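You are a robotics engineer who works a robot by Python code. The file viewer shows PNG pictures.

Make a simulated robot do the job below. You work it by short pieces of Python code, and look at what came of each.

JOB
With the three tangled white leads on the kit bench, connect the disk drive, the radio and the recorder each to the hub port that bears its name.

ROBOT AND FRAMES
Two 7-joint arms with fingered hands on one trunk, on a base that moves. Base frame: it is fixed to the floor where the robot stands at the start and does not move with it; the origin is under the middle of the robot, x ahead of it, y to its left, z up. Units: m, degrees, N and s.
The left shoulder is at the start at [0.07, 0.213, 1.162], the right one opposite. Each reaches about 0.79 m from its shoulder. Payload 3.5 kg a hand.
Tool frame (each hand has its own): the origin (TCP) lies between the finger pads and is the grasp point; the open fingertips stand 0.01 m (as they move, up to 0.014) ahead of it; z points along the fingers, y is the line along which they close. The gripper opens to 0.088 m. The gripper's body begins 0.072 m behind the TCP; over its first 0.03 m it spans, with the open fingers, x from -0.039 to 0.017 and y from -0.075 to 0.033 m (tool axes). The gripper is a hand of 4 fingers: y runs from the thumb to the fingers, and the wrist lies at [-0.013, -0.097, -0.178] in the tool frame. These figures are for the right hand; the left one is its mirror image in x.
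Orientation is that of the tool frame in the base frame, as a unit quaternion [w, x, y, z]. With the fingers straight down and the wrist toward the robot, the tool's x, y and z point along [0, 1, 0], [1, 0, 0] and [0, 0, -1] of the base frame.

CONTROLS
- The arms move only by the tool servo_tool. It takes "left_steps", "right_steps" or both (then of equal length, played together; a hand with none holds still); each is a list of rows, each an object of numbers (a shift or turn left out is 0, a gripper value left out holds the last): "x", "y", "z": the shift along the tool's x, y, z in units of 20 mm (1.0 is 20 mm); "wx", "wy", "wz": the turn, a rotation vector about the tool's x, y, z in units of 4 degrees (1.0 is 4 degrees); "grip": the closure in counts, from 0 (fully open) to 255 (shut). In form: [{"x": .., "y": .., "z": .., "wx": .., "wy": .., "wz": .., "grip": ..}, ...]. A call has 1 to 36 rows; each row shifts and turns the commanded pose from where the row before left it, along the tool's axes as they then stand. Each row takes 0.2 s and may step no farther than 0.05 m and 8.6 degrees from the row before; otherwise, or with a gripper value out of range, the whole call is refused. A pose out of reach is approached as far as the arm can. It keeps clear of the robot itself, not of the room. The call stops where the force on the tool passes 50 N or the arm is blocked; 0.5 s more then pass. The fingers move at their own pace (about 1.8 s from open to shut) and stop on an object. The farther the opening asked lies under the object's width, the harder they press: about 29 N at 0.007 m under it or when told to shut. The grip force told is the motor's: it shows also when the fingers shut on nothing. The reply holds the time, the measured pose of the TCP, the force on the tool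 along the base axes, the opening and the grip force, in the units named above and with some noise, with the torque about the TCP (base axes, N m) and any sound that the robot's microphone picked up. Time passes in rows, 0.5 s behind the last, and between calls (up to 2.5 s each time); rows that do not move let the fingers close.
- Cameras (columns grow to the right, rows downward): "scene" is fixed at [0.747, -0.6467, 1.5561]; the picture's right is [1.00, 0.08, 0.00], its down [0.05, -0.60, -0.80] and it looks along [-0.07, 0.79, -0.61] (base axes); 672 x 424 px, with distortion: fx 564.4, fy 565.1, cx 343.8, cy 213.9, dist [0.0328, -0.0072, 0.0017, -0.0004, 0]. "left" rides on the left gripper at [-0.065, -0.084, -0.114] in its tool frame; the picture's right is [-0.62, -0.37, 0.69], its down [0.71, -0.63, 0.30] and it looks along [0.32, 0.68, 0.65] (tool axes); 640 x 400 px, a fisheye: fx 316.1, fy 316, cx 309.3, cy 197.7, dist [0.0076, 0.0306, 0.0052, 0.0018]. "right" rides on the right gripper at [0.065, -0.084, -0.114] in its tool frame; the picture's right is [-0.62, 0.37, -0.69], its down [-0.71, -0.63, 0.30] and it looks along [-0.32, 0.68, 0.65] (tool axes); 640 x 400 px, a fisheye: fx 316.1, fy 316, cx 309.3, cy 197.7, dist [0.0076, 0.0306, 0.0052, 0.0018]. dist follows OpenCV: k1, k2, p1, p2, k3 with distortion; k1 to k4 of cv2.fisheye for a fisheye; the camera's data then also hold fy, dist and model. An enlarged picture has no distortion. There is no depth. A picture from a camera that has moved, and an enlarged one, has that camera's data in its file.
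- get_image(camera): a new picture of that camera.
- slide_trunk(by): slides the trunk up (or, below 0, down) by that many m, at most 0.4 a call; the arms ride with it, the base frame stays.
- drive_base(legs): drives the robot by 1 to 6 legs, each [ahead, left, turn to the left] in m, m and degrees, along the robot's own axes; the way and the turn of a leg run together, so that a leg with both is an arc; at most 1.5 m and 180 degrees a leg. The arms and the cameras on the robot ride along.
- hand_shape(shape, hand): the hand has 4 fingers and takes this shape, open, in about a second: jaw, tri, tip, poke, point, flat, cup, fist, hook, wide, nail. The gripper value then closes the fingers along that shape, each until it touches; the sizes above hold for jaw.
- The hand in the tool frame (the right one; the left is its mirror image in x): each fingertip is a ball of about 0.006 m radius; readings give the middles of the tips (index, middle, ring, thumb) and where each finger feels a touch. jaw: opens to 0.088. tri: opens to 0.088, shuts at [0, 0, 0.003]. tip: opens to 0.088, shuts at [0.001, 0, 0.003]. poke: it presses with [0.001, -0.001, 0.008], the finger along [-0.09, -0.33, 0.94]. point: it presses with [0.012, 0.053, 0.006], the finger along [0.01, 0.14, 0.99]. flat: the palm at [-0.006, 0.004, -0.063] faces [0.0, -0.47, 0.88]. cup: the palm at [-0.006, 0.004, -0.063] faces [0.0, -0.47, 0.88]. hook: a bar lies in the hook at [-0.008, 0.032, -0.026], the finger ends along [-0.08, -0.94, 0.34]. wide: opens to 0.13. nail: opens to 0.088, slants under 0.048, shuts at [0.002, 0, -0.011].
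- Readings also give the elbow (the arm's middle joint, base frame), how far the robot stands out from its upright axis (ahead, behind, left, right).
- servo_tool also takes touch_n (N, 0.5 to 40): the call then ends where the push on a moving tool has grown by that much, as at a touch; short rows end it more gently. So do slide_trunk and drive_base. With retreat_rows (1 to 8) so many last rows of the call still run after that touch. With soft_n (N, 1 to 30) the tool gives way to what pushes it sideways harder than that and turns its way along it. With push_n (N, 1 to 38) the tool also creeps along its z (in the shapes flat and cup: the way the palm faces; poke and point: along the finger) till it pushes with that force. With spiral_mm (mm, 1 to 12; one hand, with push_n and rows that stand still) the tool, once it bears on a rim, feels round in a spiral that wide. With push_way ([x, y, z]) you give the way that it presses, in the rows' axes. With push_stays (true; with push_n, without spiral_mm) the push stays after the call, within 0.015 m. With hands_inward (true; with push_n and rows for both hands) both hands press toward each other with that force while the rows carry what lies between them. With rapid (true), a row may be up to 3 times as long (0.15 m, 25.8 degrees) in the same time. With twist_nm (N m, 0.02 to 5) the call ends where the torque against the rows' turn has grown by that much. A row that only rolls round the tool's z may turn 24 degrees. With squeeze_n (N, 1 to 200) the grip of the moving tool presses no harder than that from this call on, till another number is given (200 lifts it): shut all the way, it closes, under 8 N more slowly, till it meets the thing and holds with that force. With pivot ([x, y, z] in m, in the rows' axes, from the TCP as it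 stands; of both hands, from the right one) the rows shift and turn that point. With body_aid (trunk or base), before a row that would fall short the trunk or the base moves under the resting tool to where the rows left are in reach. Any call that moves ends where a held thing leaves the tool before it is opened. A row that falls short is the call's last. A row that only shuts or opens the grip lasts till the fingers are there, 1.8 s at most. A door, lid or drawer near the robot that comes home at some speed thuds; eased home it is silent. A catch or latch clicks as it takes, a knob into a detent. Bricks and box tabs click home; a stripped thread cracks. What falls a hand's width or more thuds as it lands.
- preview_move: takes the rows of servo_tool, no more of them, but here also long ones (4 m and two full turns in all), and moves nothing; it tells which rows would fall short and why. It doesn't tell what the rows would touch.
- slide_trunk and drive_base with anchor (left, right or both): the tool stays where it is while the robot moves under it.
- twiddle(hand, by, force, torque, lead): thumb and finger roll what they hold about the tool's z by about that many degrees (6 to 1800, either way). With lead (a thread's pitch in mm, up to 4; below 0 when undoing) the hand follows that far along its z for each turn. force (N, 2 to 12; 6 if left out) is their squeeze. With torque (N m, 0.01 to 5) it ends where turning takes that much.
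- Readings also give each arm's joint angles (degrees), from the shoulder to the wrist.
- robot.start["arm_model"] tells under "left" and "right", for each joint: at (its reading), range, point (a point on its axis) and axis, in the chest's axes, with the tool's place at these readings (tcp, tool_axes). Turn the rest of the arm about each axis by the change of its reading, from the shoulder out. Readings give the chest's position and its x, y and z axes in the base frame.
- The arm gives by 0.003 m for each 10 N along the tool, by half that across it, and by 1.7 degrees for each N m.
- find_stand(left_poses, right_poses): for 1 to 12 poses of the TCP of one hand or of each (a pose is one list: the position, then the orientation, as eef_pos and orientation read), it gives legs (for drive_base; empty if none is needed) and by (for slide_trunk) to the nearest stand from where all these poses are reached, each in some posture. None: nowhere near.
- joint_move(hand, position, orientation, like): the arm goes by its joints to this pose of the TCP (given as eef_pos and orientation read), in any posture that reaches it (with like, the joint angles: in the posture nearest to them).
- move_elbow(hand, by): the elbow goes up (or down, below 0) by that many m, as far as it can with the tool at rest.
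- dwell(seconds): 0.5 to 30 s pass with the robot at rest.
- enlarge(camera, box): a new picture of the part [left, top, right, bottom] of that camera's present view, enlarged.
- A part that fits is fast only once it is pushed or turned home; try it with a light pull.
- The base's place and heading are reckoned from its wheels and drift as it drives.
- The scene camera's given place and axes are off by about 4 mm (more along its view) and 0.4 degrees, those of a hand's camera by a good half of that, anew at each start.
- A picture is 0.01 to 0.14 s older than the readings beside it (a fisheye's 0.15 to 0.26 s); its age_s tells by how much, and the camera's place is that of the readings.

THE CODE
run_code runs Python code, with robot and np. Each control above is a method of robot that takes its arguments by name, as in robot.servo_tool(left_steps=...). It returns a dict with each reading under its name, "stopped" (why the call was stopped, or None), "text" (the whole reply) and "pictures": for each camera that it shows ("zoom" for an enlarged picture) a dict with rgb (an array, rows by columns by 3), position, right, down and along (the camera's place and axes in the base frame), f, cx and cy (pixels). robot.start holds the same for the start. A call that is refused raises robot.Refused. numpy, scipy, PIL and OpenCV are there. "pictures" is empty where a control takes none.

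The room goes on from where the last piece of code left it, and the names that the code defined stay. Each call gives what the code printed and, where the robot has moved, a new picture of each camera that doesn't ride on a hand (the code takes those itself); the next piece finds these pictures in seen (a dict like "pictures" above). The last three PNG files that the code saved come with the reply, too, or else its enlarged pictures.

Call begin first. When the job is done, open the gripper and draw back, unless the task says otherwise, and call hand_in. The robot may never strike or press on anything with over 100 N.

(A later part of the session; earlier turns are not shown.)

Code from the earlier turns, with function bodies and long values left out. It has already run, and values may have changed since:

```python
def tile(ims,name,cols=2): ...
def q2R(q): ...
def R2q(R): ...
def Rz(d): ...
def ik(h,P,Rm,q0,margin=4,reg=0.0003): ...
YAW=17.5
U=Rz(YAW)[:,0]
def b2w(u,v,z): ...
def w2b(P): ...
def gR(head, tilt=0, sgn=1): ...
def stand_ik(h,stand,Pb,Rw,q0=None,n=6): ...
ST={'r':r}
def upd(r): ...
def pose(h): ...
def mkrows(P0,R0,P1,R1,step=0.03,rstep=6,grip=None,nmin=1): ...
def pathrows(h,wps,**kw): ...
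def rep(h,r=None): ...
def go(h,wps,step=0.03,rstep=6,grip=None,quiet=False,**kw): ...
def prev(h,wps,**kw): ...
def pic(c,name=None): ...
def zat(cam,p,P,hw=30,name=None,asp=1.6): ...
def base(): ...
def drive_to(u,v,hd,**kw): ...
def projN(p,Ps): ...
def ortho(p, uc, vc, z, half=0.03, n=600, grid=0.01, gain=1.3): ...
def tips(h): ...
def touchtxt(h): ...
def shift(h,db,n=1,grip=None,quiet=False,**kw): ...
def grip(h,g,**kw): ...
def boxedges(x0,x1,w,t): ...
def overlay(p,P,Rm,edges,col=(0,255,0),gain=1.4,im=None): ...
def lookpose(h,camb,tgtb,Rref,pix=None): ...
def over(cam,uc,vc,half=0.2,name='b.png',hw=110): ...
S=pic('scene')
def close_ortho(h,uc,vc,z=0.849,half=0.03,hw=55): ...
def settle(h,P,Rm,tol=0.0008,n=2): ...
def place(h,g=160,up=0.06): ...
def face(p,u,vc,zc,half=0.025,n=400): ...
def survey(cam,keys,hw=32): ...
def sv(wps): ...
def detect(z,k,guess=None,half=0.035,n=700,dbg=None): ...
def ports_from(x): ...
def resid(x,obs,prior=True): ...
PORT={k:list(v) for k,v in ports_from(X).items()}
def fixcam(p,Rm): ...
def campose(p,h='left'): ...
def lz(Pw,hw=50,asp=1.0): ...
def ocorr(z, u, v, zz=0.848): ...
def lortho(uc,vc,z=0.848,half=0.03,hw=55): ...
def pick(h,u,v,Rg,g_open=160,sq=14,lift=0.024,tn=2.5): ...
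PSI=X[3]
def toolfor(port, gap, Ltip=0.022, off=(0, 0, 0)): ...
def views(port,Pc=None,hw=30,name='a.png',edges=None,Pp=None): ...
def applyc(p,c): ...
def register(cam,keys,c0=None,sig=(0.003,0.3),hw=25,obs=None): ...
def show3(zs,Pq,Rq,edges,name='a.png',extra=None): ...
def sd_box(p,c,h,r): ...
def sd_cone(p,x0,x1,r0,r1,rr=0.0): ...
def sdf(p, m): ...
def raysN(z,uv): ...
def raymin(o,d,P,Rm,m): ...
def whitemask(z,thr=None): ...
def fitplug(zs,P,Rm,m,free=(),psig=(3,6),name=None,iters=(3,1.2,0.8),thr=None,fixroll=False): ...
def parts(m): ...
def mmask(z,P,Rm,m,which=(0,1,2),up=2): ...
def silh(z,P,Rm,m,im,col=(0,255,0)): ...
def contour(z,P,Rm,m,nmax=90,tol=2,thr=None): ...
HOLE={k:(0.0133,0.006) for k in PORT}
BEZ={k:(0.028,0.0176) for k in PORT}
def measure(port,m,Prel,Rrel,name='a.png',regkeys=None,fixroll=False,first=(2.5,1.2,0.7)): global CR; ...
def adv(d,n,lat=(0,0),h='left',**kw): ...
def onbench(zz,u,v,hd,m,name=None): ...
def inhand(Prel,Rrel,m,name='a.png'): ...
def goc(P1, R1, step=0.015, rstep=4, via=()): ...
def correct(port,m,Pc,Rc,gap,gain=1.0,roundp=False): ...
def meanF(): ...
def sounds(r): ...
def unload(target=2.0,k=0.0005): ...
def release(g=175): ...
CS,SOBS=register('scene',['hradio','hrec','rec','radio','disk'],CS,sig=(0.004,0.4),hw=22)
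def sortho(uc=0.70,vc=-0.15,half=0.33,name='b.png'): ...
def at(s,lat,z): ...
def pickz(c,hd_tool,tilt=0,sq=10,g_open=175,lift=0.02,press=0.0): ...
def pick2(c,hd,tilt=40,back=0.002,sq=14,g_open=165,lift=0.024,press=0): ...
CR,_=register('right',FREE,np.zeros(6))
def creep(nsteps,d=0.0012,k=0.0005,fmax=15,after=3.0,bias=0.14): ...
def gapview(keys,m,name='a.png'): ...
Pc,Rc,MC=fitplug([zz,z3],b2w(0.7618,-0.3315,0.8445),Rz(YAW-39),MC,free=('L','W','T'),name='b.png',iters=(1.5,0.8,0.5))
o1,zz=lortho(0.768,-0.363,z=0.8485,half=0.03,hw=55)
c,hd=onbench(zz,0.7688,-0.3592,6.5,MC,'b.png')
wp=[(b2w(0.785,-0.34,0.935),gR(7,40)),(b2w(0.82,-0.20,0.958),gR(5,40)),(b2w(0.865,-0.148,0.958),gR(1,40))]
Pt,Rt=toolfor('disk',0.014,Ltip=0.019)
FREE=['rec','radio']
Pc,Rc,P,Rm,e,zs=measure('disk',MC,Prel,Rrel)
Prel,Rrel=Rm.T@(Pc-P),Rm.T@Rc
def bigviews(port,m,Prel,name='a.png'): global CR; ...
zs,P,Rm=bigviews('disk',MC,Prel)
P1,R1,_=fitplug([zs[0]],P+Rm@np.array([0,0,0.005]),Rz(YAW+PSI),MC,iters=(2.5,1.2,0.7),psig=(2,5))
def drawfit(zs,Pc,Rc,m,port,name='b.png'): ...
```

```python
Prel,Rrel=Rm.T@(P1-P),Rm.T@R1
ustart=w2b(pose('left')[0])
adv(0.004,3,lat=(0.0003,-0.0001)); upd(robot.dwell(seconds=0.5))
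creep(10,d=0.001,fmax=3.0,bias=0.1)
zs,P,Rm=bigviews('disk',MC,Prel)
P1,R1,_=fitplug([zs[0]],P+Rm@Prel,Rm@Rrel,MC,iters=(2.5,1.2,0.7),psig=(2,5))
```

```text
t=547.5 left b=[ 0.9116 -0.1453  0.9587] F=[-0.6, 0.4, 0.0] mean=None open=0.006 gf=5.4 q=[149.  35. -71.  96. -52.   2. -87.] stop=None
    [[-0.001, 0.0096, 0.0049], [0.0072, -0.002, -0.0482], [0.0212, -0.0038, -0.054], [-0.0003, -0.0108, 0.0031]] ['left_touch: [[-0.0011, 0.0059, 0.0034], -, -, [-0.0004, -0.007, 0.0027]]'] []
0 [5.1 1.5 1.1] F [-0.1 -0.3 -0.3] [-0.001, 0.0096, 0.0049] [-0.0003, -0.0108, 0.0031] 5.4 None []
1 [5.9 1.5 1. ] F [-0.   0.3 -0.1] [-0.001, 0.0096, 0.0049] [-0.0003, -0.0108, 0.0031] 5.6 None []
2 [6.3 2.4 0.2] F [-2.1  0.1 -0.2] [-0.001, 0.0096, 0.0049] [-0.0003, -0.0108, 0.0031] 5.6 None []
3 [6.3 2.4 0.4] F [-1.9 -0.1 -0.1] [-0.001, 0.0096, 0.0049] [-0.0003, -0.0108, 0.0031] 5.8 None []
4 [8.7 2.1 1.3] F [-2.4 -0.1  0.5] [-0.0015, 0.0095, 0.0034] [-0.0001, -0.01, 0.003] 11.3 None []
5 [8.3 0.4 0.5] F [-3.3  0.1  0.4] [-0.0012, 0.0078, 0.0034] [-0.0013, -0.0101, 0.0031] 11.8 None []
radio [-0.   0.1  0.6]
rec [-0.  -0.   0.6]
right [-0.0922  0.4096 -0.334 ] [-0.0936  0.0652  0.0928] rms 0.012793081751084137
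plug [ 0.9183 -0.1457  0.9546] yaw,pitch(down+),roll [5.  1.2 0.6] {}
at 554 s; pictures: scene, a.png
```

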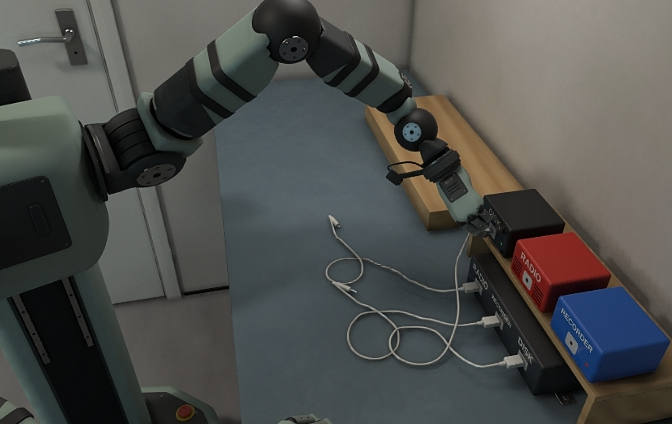

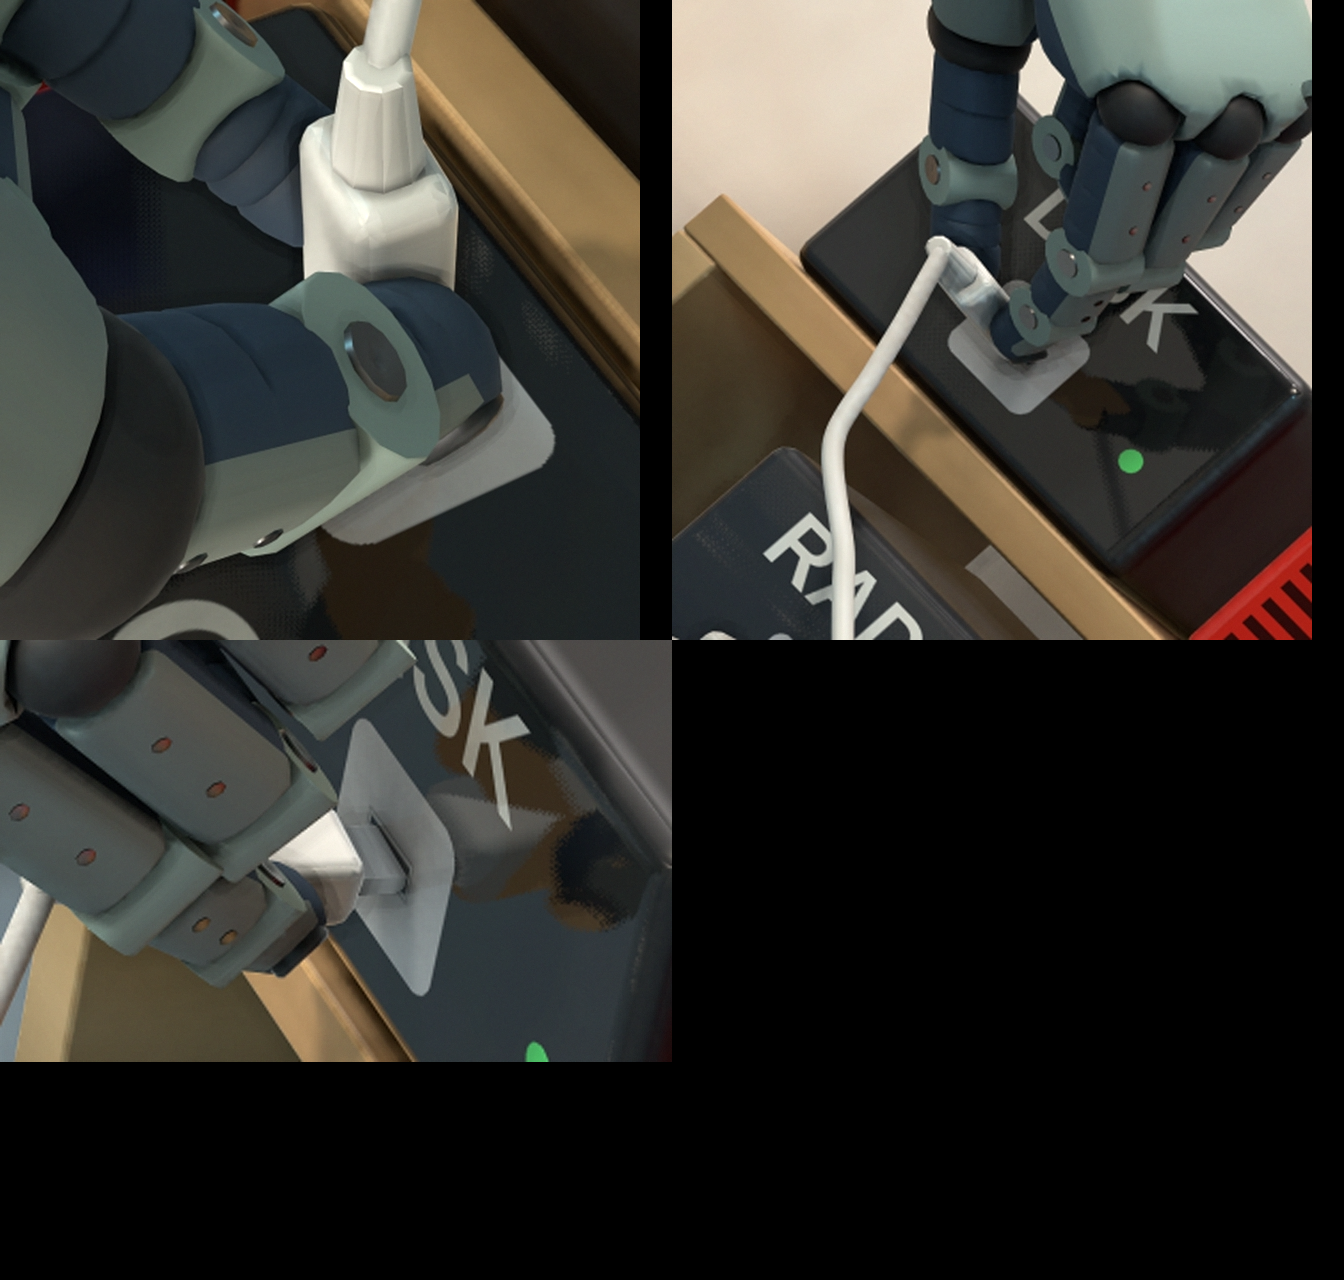

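```python
print(ustart, w2b(pose('left')[0]), Prel, meanF())
grip('left',255,squeeze_n=30); rep('left'); print(meanF())
zs,P,Rm=bigviews('disk',MC,Prel)
```

```text
[ 0.9076 -0.1484  0.9576] [ 0.9159 -0.148   0.9581] [ 0.0003 -0.0005  0.0052] [-3.3202  0.1318  0.4   ]
t=554.9 left b=[ 0.916  -0.1475  0.958 ] F=[-3.4, -0.8, 0.9] mean=[-3.09, -0.95, -0.08] open=0.005 gf=29.3 q=[149.  36. -71.  94. -52.   2. -86.] stop=None
[[-0.0007, 0.0099, 0.0029], [0.0074, -0.0024, -0.0487], [0.0212, -0.0041, -0.0551], [0.0004, -0.0084, 0.0022]] ['left_touch: [[-0.0012, 0.0071, 0.0032], -, -, [0.0005, -0.0064, 0.0019]]']
t=554.9 left b=[ 0.916  -0.1475  0.958 ] F=[-3.4, -0.8, 0.9] mean=[-3.09, -0.95, -0.08] open=0.005 gf=29.3 q=[149.  36. -71.  94. -52.   2. -86.] stop=None
[-3.2317  0.081  -0.08  ]
radio [-0.  -0.2  0. ]
rec [ 0.  -0.2 -0.1]
right [-0.055   0.5305 -0.2833] [-0.1217  0.0449  0.1054] rms 0.010952706902557662
at 555 s; pictures: scene, a.png
```

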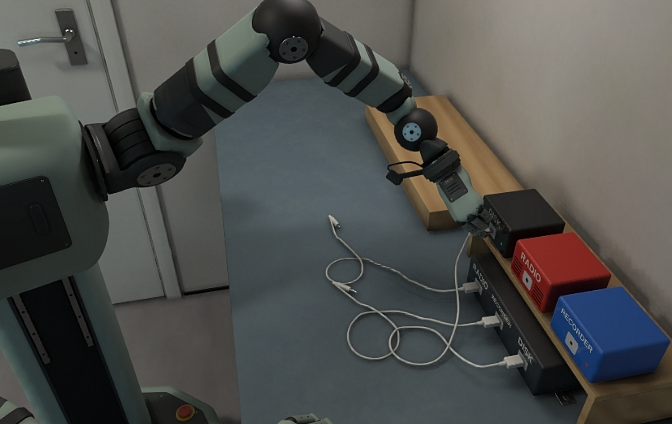

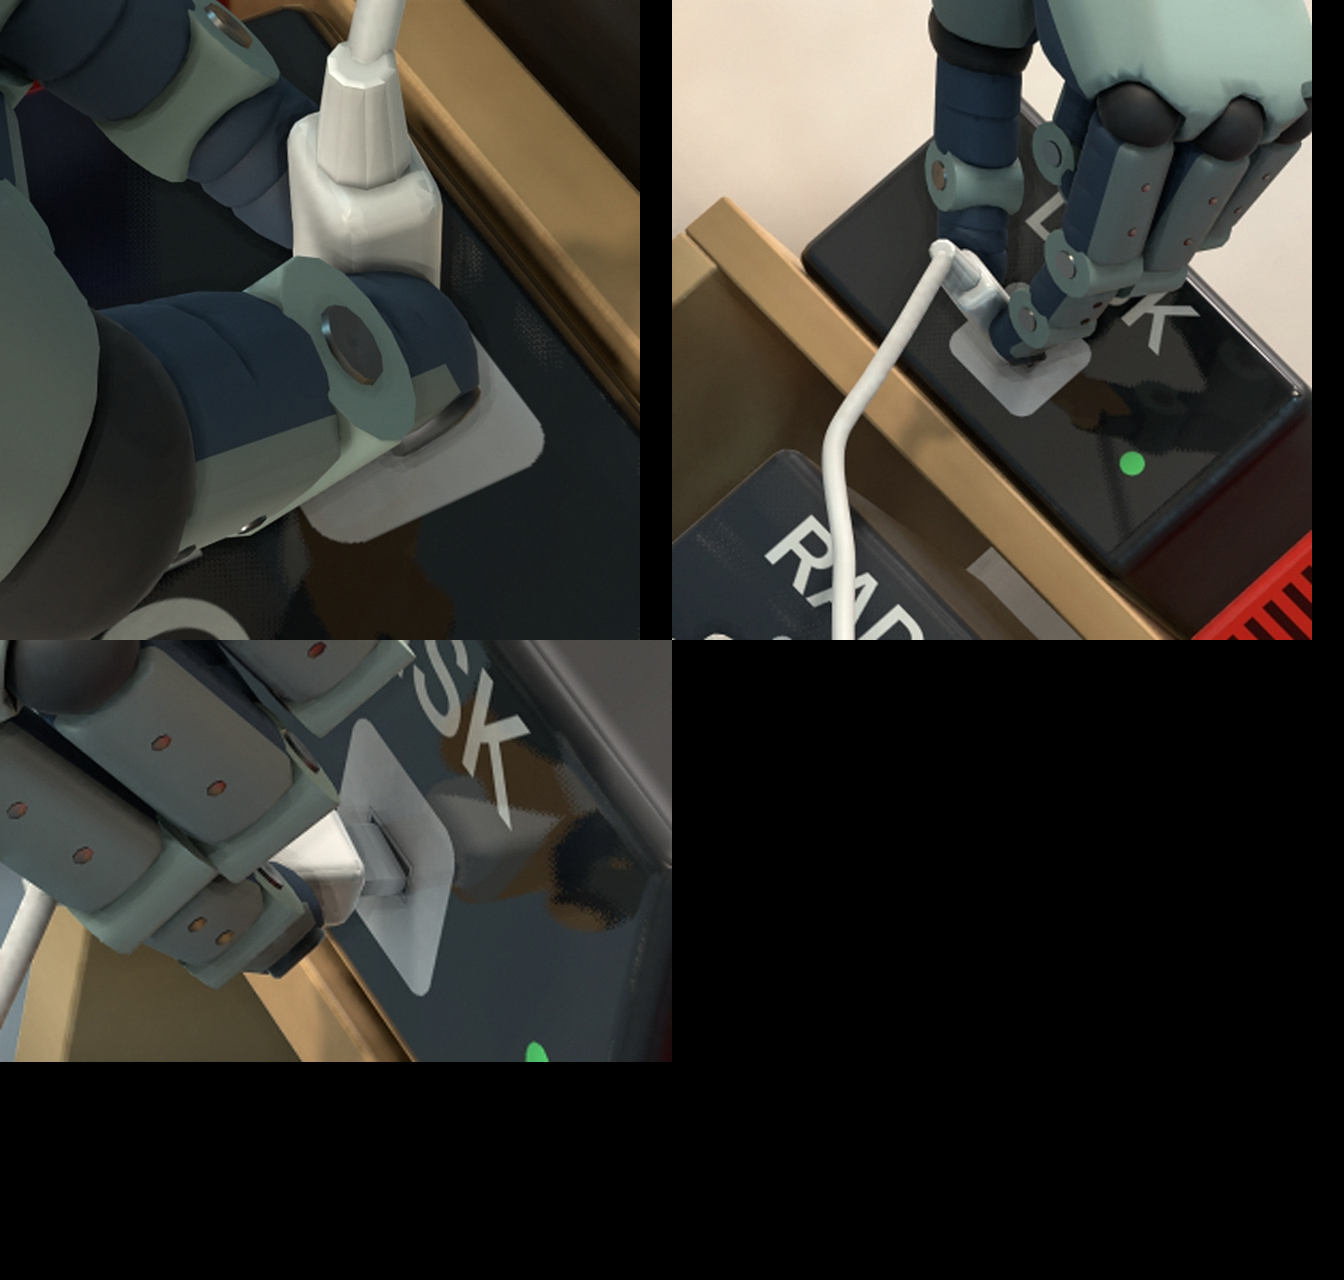

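```python
adv(0.0,1,lat=(0.0005,0))
sf=creep(12,d=0.001,fmax=12,bias=0.12); print(sf)
zs,P,Rm=bigviews('disk',MC,Prel)
```

```text
t=555.2 left b=[ 0.916  -0.1475  0.958 ] F=[-3.3, -1.0, -0.1] mean=None open=0.0052 gf=29.1 q=[149.  36. -71.  94. -52.   2. -86.] stop=None
    [[-0.0007, 0.0099, 0.0029], [0.0074, -0.0024, -0.0487], [0.0212, -0.0041, -0.0551], [0.0004, -0.0084, 0.0022]] ['left_touch: [[-0.0016, 0.0071, 0.0037], -, -, [-0.0007, -0.0062, 0.0021]]'] []
0 [8.8 2.4 0.9] F [-4.2 -0.1 -0. ] [-0.001, 0.0105, 0.0042] [0.0004, -0.0084, 0.0022] 29.0 None []
1 [9.2 2.2 0.5] F [-5.5  0.2  0.6] [-0.0012, 0.01, 0.0029] [0.0004, -0.0084, 0.0022] 28.9 None []
2 [9.3 2.2 0.9] F [-5.9  0.3  0.8] [-0.0012, 0.01, 0.0029] [0.0004, -0.0084, 0.0022] 28.6 None []
3 [9.5 1.6 1.5] F [-7.6  0.7  1.2] [-0.0012, 0.01, 0.0029] [-0.0013, -0.0093, 0.0015] 29.2 None []
4 [9.6 1.9 1.1] F [-8.5  0.1  1.4] [-0.0008, 0.0096, 0.0035] [-0.0013, -0.0093, 0.0015] 29.5 None []
5 [11.3  1.3  0.4] F [-9.9  0.2  1.4] [-0.0014, 0.0098, 0.0032] [-0.0013, -0.0093, 0.0015] 28.4 None []
6 [10.7  2.8  1.9] F [-11.2   0.4   1.4] [-0.0014, 0.0098, 0.0032] [-0.0013, -0.0093, 0.0015] 28.9 None []
7 [11.2  2.8  2.3] F [-12.8  -0.2   1.7] [-0.0014, 0.0098, 0.0032] [-0.0024, -0.0091, 0.0018] 29.2 None []
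None
radio [-0.   0.5 -0.9]
rec [-0.   0.5 -0.8]
right [ 0.0675  0.4467 -0.0096] [-0.0812  0.0002  0.0738] rms 0.004668071846530025
at 562 s; pictures: scene, a.png
```

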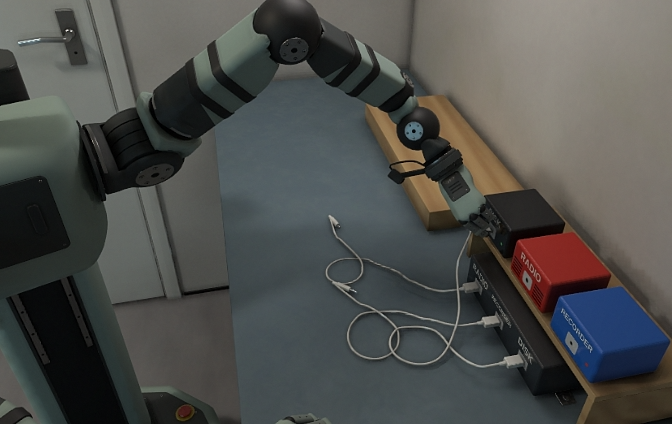

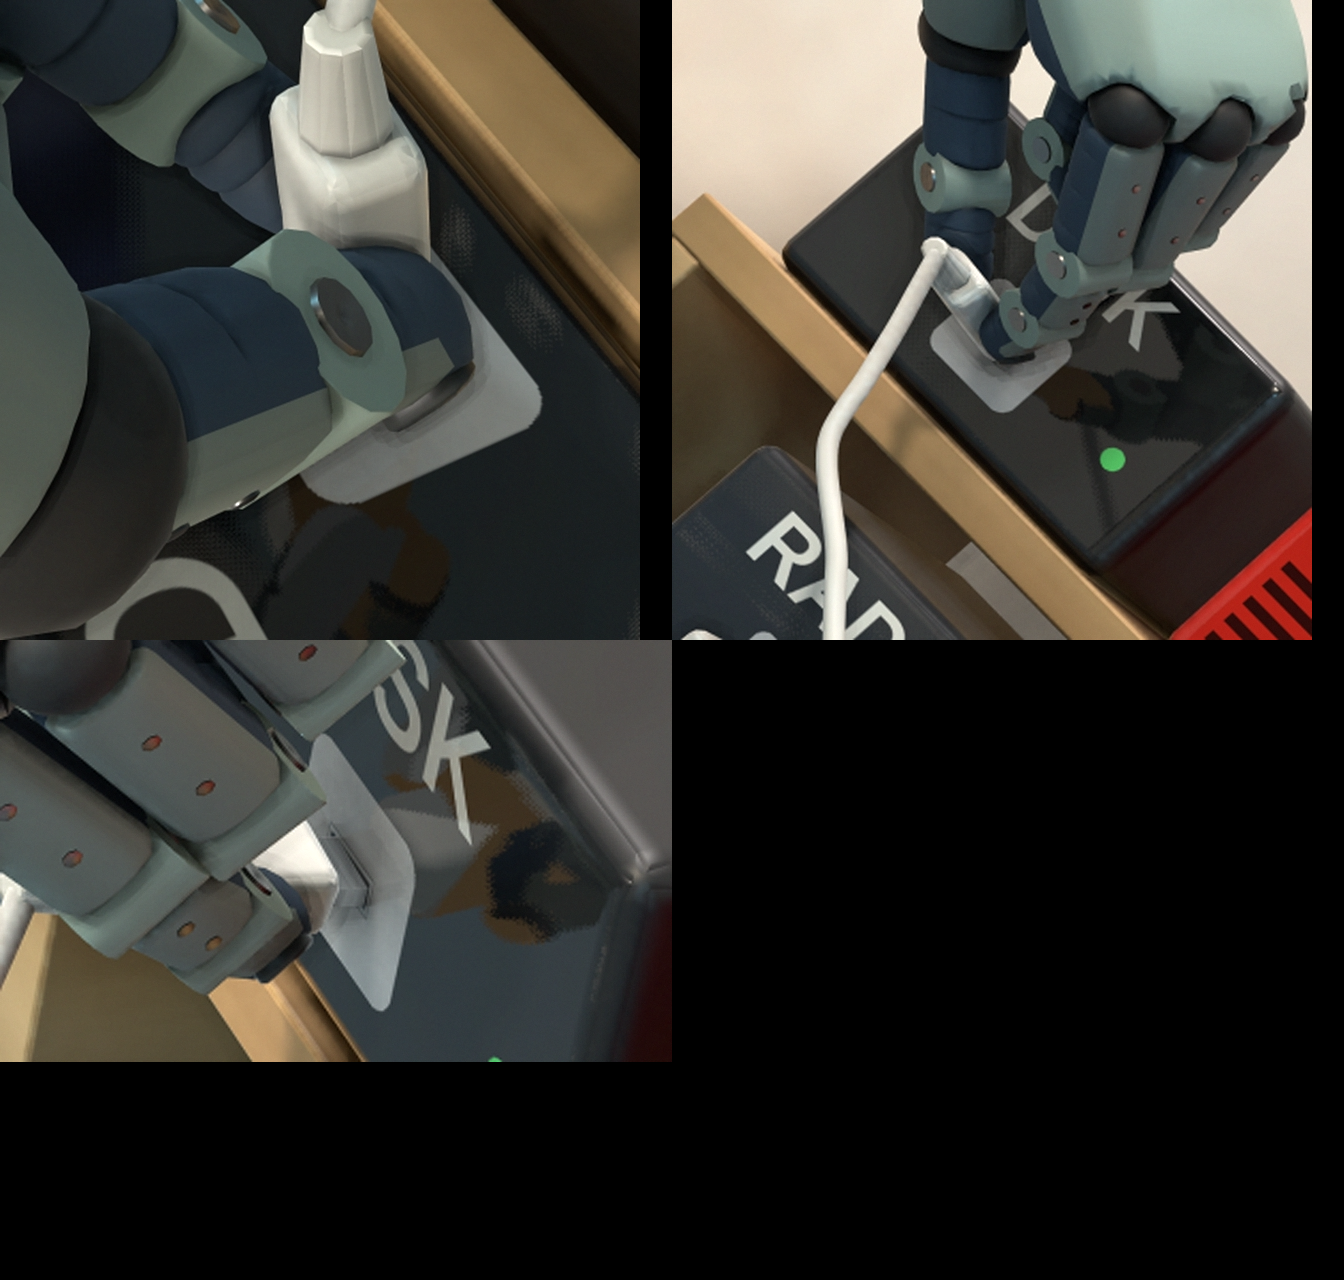

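```python
P1,R1,_=fitplug([zs[0]],P+Rm@Prel,Rm@Rrel,MC,iters=(2.5,1.2,0.7),psig=(2,6),name='a.png')
print(np.round(Rm.T@(P1-P)*1000,1))
print(ST['r']['text'])
```

```text
plug [ 0.921  -0.1473  0.9565] yaw,pitch(down+),roll [8.  3.4 1.1] {}
[-1.6  1.1  3.5]
t: 562.4
left_eef_pos: [0.92, 0.1374, 0.9599]
left_orientation: [-0.08, 0.934, 0.102, 0.333]
left_wrist_force: [-12.4, -4.7, 2.0]
left_mean force: [-12.12, -4.27, 1.74]
left_ft_torque: [-0.06, 0.02, -0.06]
left_opening: 0.0056
left_grasp_force: 29.2
left_shape: tip
left_fingertips: [[-0.0014, 0.0098, 0.0032], [0.0074, -0.0024, -0.0487], [0.0212, -0.0041, -0.0551], [-0.0024, -0.0091, 0.0018]]
left_touch: [[-0.0011, 0.0064, 0.0032], -, -, [-0.0007, -0.0057, 0.0018]]
left_joint angles: [148.9, 36.8, -70.8, 92.3, -52.2, 0.8, -85.3]
left_elbow: [0.6062, 0.1195, 1.2892]
right_eef_pos: [0.6998, -0.2744, 0.9517]
right_orientation: [0.167, 0.378, 0.82, 0.395]
right_wrist_force: [-0.7, 0.0, 0.0]
right_mean force: [-0.32, 0.14, -0.11]
right_ft_torque: [0.03, 0.03, 0.0]
right_opening: 0.0069
right_grasp_force: 0.1
right_shape: tri
right_fingertips: [[0.0076, 0.0086, 0.0032], [-0.0072, 0.008, 0.0027], [-0.0212, -0.007, -0.0475], [0.0, -0.0095, 0.0026]]
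right_joint angles: [76.5, -18.0, 76.4, 15.9, -19.2, -57.3, -82.2]
right_elbow: [0.2939, -0.3024, 1.0386]
left joints allow a turn about the tool's z of: [170.0, -80.0]
trunk travel left (down, up): [-0.671, 0.169]
robot x, y, heading: [0.1636, 0.0153, -52.6]
stands out: [0.629, 0.265, 0.686, 0.28]
chest position: [0.1649, 0.017, 1.1092]
chest axes: [[0.6119, -0.7909, -0.002], [0.7909, 0.6119, 0.0004], [0.001, -0.0018, 1.0]]
at 562 s; pictures: a.png
```

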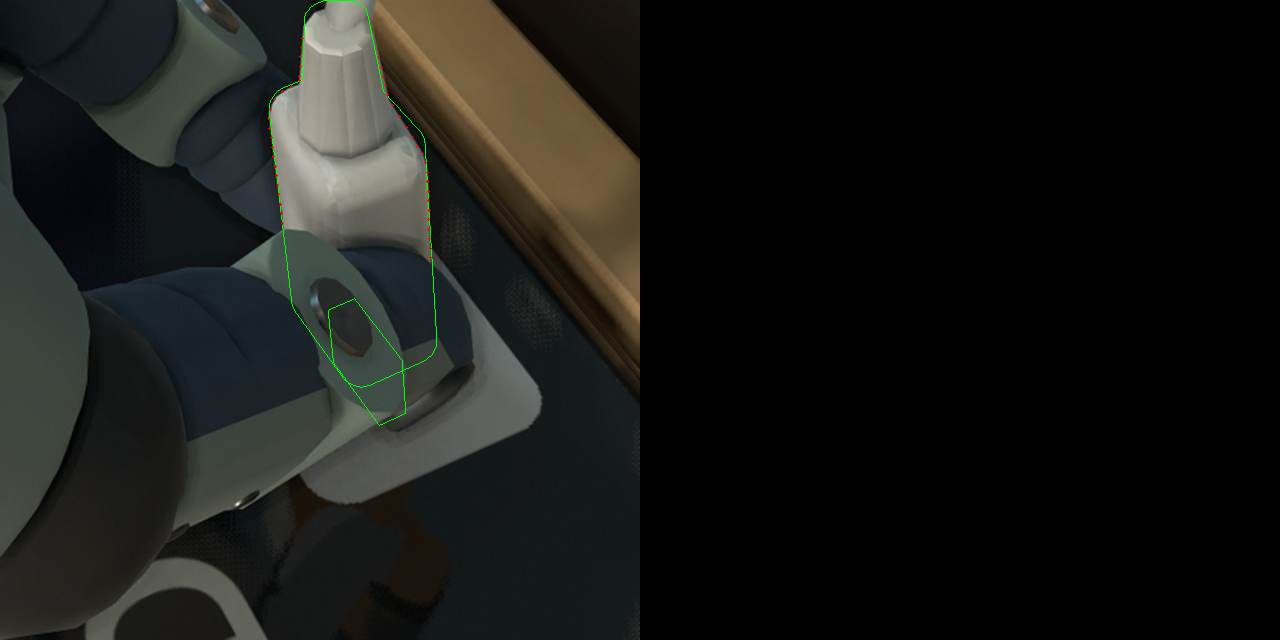

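```python
def swing(port,dyaw,dpitch,n=4,h='left'):
    # rotate hand about the port mouth: dyaw CCW+, dpitch nose-down+
    Rp=Rz(YAW+PSI); w=np.radians(dyaw)*Rp[:,2]+np.radians(dpitch)*Rp[:,1]
    P,Rm=pose(h); piv=Rm.T@(b2w(*PORT[port])-P); wl=np.degrees(Rm.T@w)/4/n
    r=upd(robot.servo_tool(left_steps=[dict(wx=float(wl[0]),wy=float(wl[1]),wz=float(wl[2]))]*n+[{},{},{}],pivot=[float(x) for x in piv]))
    print('swing F',np.round(meanF(),1),r['left_ft_torque'],r['stopped'],sounds(r)); return r
def lfit(m,name='a.png'):
    z1=lz(pose('left')[0]+U*0.004,55); P,Rm=z1['tool']
    return fitplug([z1],P+Rm@Prel,Rm@Rrel,m,iters=(2.5,1.2,0.7),psig=(2,6),name=name,fixroll=m['round'])
unload(-5.0)
swing('disk',-4,-2)
P1,R1,_=lfit(MC)
```

```text
0 [10.5  3.   1.6] F [-8.6 -0.5  0.3] None []
1 [10.3  2.8  0.8] F [-5.8 -0.5 -0.3] None []
2 [10.2  2.8  1.2] F [-4.6 -0.4 -0.8] None []
swing F [-4.  -0.3 -1.3] [0.02, -0.01, 0.08] None []
plug [ 0.9206 -0.1449  0.9545] yaw,pitch(down+),roll [2.1 2.3 3.4] {}
at 567 s; pictures: scene, a.png
```

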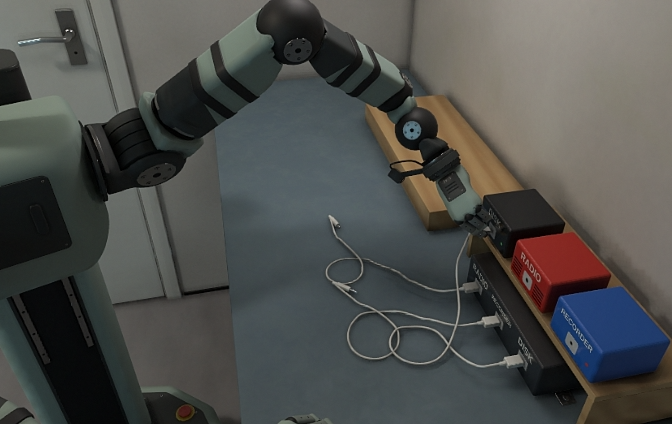

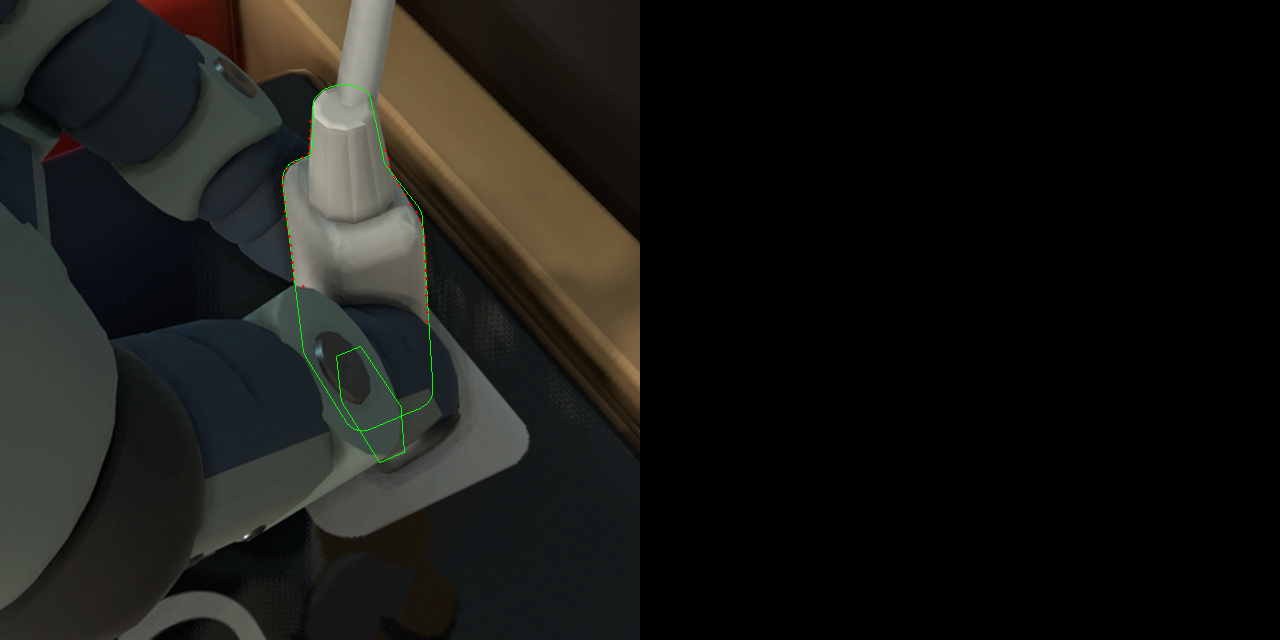

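```python
sf=creep(12,d=0.001,fmax=14,bias=0.06); print(sf)
zs,P,Rm=bigviews('disk',MC,Prel)
P1,R1,_=fitplug([zs[0]],P+Rm@Prel,Rm@Rrel,MC,iters=(2.5,1.2,0.7),psig=(2,6))
```

```text
0 [9.4 3.  0.1] F [-6.2 -0.2 -0.1] [-0.0014, 0.0098, 0.0032] [-0.0007, -0.0084, 0.0015] 28.9 None []
1 [9.8 3.  0.5] F [-7.9 -0.4 -0.3] [-0.0014, 0.0098, 0.0032] [-0.0007, -0.0084, 0.0015] 29.7 None []
2 [10.3  3.6  0.3] F [-10.6   0.2   0.7] [-0.0014, 0.0098, 0.0032] [-0.0007, -0.0084, 0.0015] 29.5 None []
3 [10.3  3.5 -0.1] F [-10.4   1.5   0.7] [-0.0014, 0.0098, 0.0032] [-0.0007, -0.0084, 0.0015] 28.8 None []
4 [10.5  3.8  0.3] F [-11.   -0.3   0.5] [-0.0014, 0.0098, 0.0032] [-0.0007, -0.0084, 0.0015] 28.9 None []
5 [10.7  3.7  0.3] F [-12.1   0.4   0.8] [-0.0014, 0.0098, 0.0032] [-0.0007, -0.0084, 0.0015] 29.3 None []
6 [11.2  2.9 -0.8] F [-14.6   0.7   1.3] [-0.0014, 0.0098, 0.0032] [-0.0006, -0.0088, 0.0023] 28.8 None []
None
radio [-0.  -0.1  0. ]
rec [-0.  -0.1  0.1]
right [ 0.0292  0.4388 -0.0337] [-0.0704  0.009   0.0783] rms 0.004301821773585007
plug [ 0.9212 -0.1467  0.9533] yaw,pitch(down+),roll [ 0.5 -1.1  1.8] {}
at 573 s; pictures: scene, a.png
```

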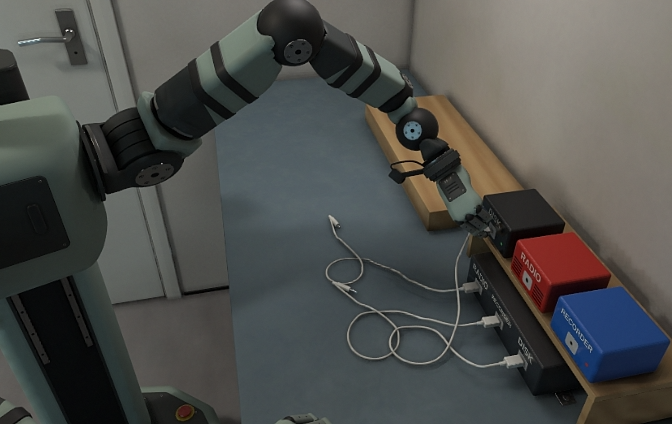

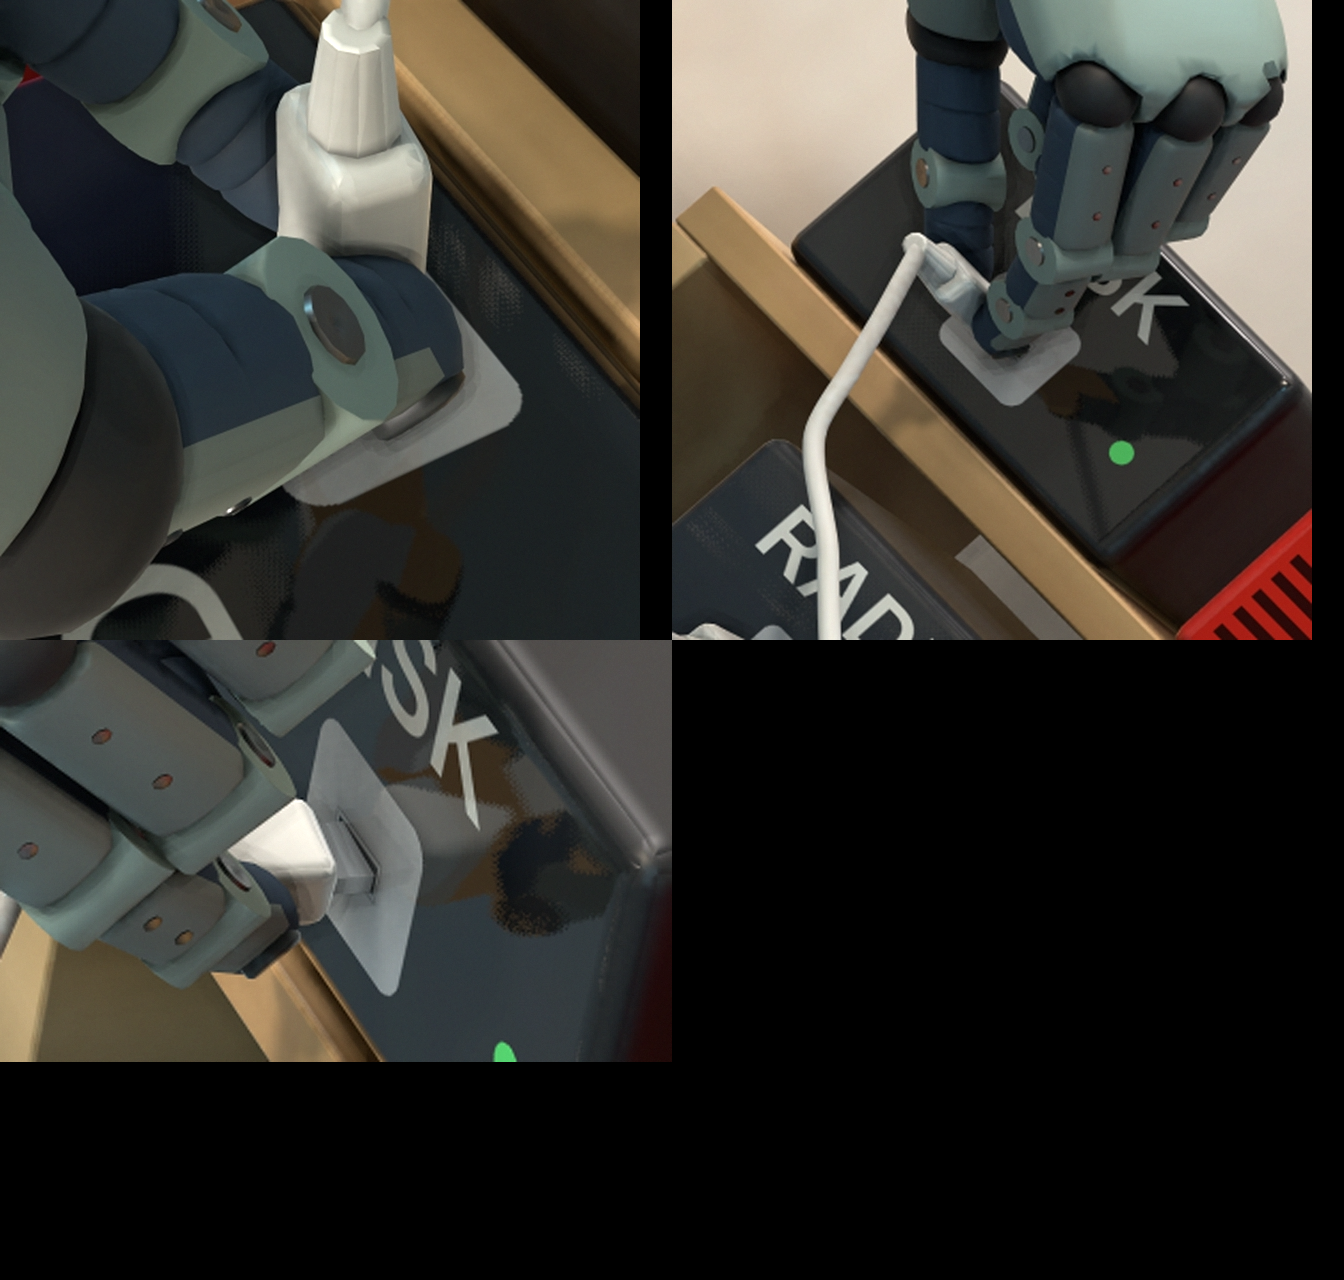

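```python
print(ST['r']['left_ft_torque'],touchtxt('left'))
sf=creep(6,d=0.001,fmax=18.5,bias=0.07); print(sf); print(ST['r']['left_ft_torque'],touchtxt('left'))
zs,P,Rm=bigviews('disk',MC,Prel)
P1,R1,_=fitplug([zs[0]],P+Rm@Prel,Rm@Rrel,MC,iters=(2.5,1.2,0.7),psig=(2,6))
```

```text
[-0.03, 0.05, 0.0] ['left_touch: [[-0.0012, 0.0071, 0.003], -, -, [-0.0005, -0.0056, 0.0018]]']
0 [11.4  3.2  0.6] F [-15.7   0.3   1.2] [-0.0014, 0.0098, 0.0032] [-0.0006, -0.0088, 0.0023] 28.7 None []
1 [11.7  3.1  0.9] F [-16.4   0.4   1.2] [-0.0014, 0.0098, 0.0032] [-0.0006, -0.0088, 0.0023] 29.1 None []
2 [17.7  3.5 -1. ] F [-13.2  -0.9   2.1] [-0.0014, 0.0098, 0.0032] [-0.0037, -0.0077, 0.0023] 29.1 None ['heard: snap']
3 [17.8  3.4 -0.7] F [-12.   -1.    1.6] [-0.0014, 0.0098, 0.0032] [-0.0037, -0.0077, 0.0023] 28.8 None []
4 [18.   3.8 -0.7] F [-13.   -0.4   0.7] [-0.0003, 0.01, 0.0045] [-0.0037, -0.0077, 0.0023] 29.2 None []
5 [17.7  3.5  0.9] F [-14.4   0.2   1.1] [-0.0003, 0.01, 0.0045] [-0.0032, -0.0073, 0.0019] 29.2 None []
13.245082637043994
[-0.04, 0.01, -0.01] ['left_touch: [[-0.0007, 0.0081, 0.0031], -, -, [-0.0028, -0.0049, 0.002]]']
radio [-0.   0.1  0. ]
rec [-0.  -0.   0.1]
right [ 0.1693  0.5754 -0.0658] [-0.0417  0.0249  0.0764] rms 0.01410158714816271
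plug [ 0.9254 -0.146   0.9525] yaw,pitch(down+),roll [ 5.1  0.9 -4.5] {}
at 579 s; pictures: scene, a.png
```

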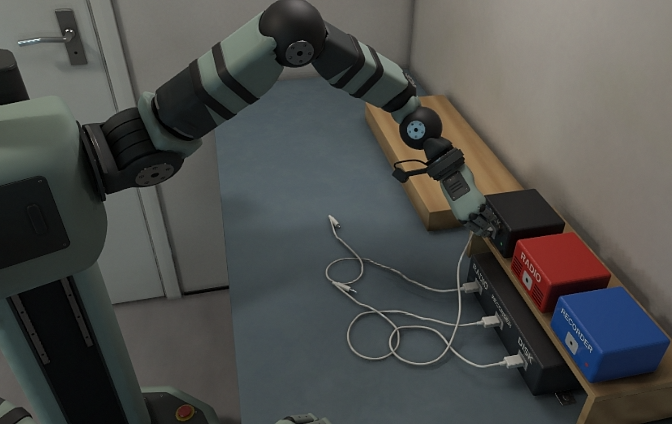

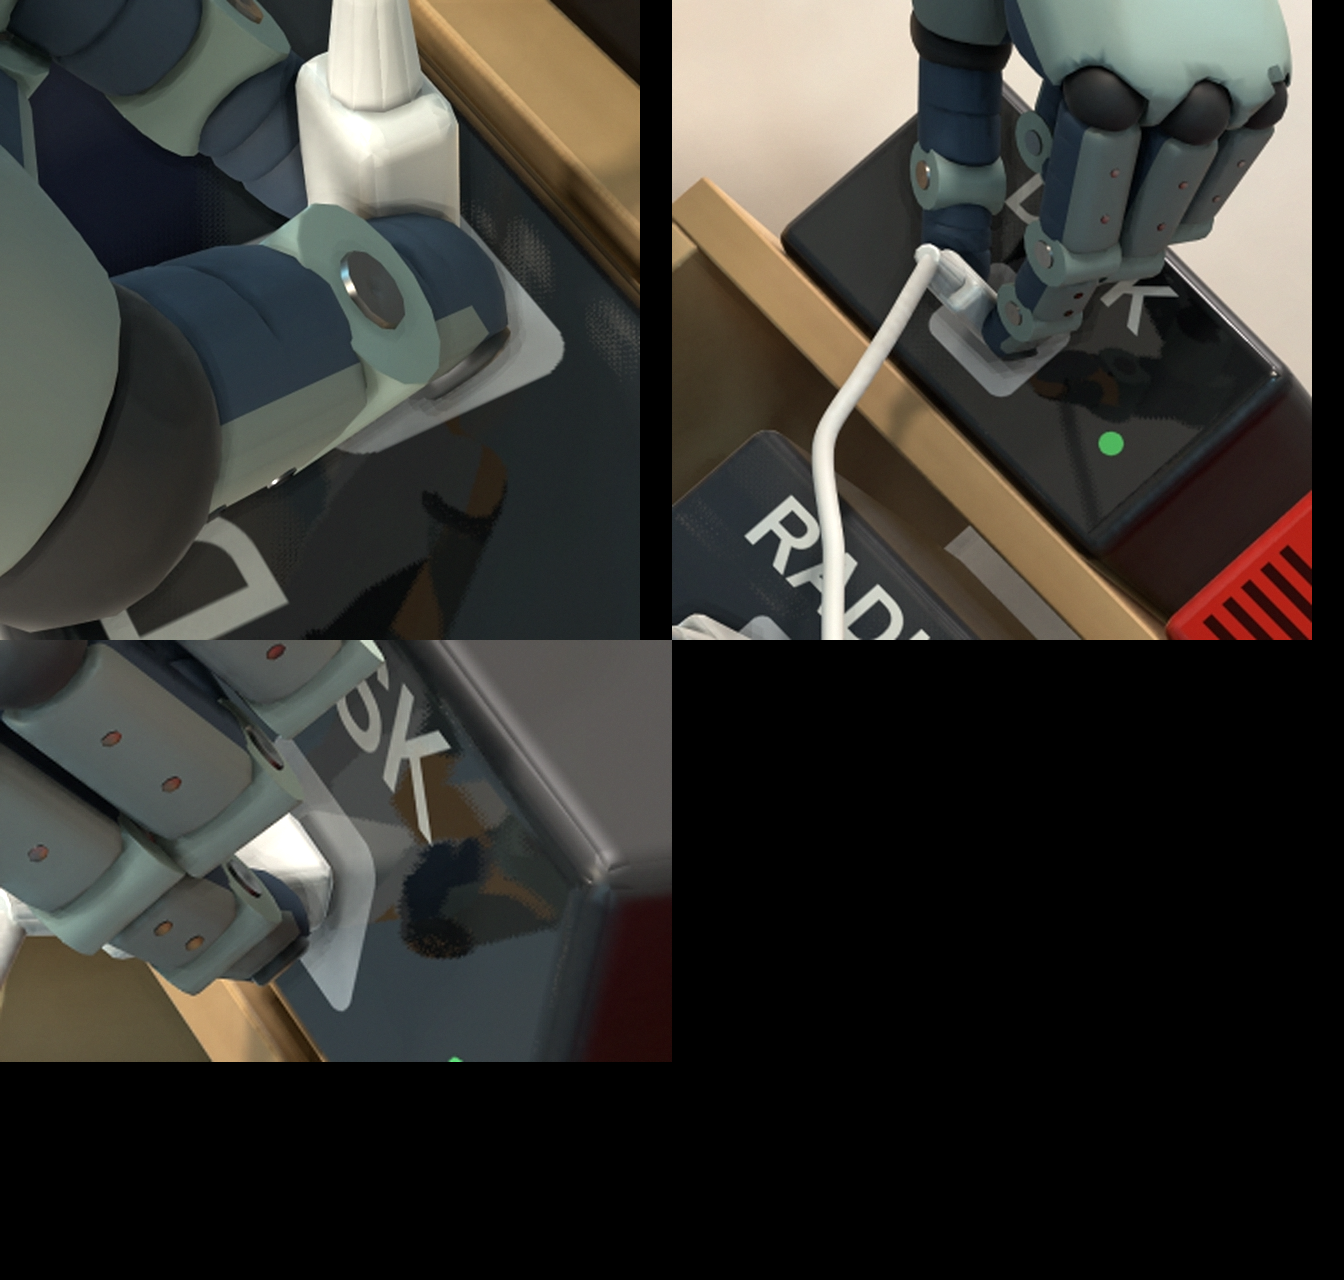

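```python
unload(2.0); adv(0.001,1); release()
gapview(['disk'],MC)
```

```text
0 [17.2  3.5  1. ] F [-11.8  -0.4   0. ] None []
1 [15.7  3.2  0.7] F [-7.2  0.1 -0.6] None []
2 [14.8  2.4 -0.7] F [-2.3 -0.9 -1.2] None []
3 [13.7  2.7 -0.5] F [ 0.9  0.9 -0.4] None []
4 [13.7  2.7 -0.7] F [1.5 1.3 0.7] None []
t=583.8 left b=[ 0.9211 -0.1457  0.9569] F=[2.0, 1.3, 0.4] mean=None open=0.0054 gf=29.1 q=[149.  38. -72.  92. -55.   2. -91.] stop=None
    [[-0.0012, 0.01, 0.0033], [0.0074, -0.0024, -0.0487], [0.0212, -0.0041, -0.0551], [0.0003, -0.0095, 0.0019]] ['left_touch: [[-0.0008, 0.0086, 0.0023], -, -, [0.0015, -0.0049, 0.0022]]'] []
t=585.8 left b=[ 0.9207 -0.1459  0.9567] F=[-1.0, -0.7, 0.7] mean=[0.16, 0.36, 0.09] open=0.0283 gf=0.0 q=[149.  38. -72.  92. -55.   2. -91.] stop=None
[]
t=587.3 left b=[ 0.9081 -0.1445  0.9769] F=[-0.5, 0.0, -0.2] mean=None open=0.0284 gf=0.2 q=[151.  34. -74.  96. -57.   1. -91.] stop=None
[]
t=588.6 left b=[ 0.8674 -0.1448  1.0163] F=[0.3, -0.4, -0.2] mean=None open=0.0284 gf=0.1 q=[155.  24. -79. 106. -59.  -1. -92.] stop=None
at 589 s; pictures: scene, a.png
```

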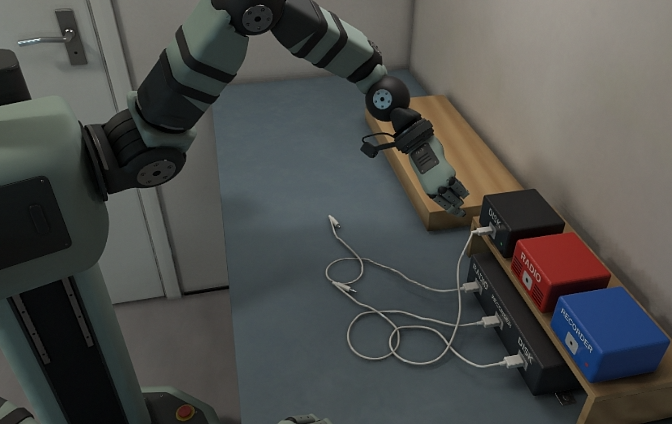

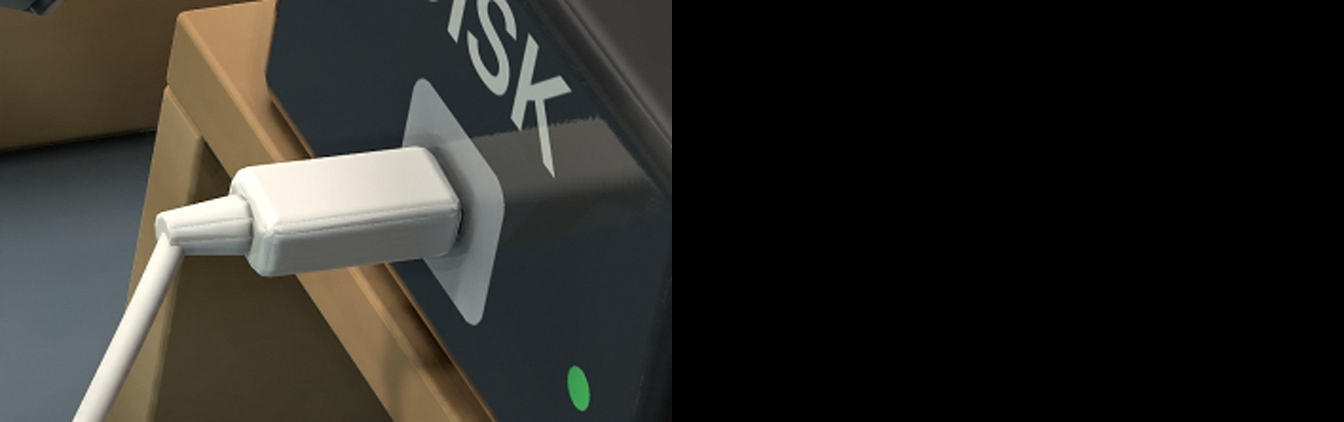

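```python
s=pic('scene')
z1=zat('scene',applyc(S,CS),b2w(0.69,-0.11,0.845),30); z2=zat('scene',applyc(S,CS),b2w(0.70,0.08,0.845),25)
z3=zat('scene',applyc(S,CS),b2w(0.75,-0.18,0.845),110)
tile([np.clip(z['rgb']*1.4,0,255).astype(np.uint8) for z in (z1,z2,z3)],'a.png')
```

```text
at 589 s; pictures: a.png
```

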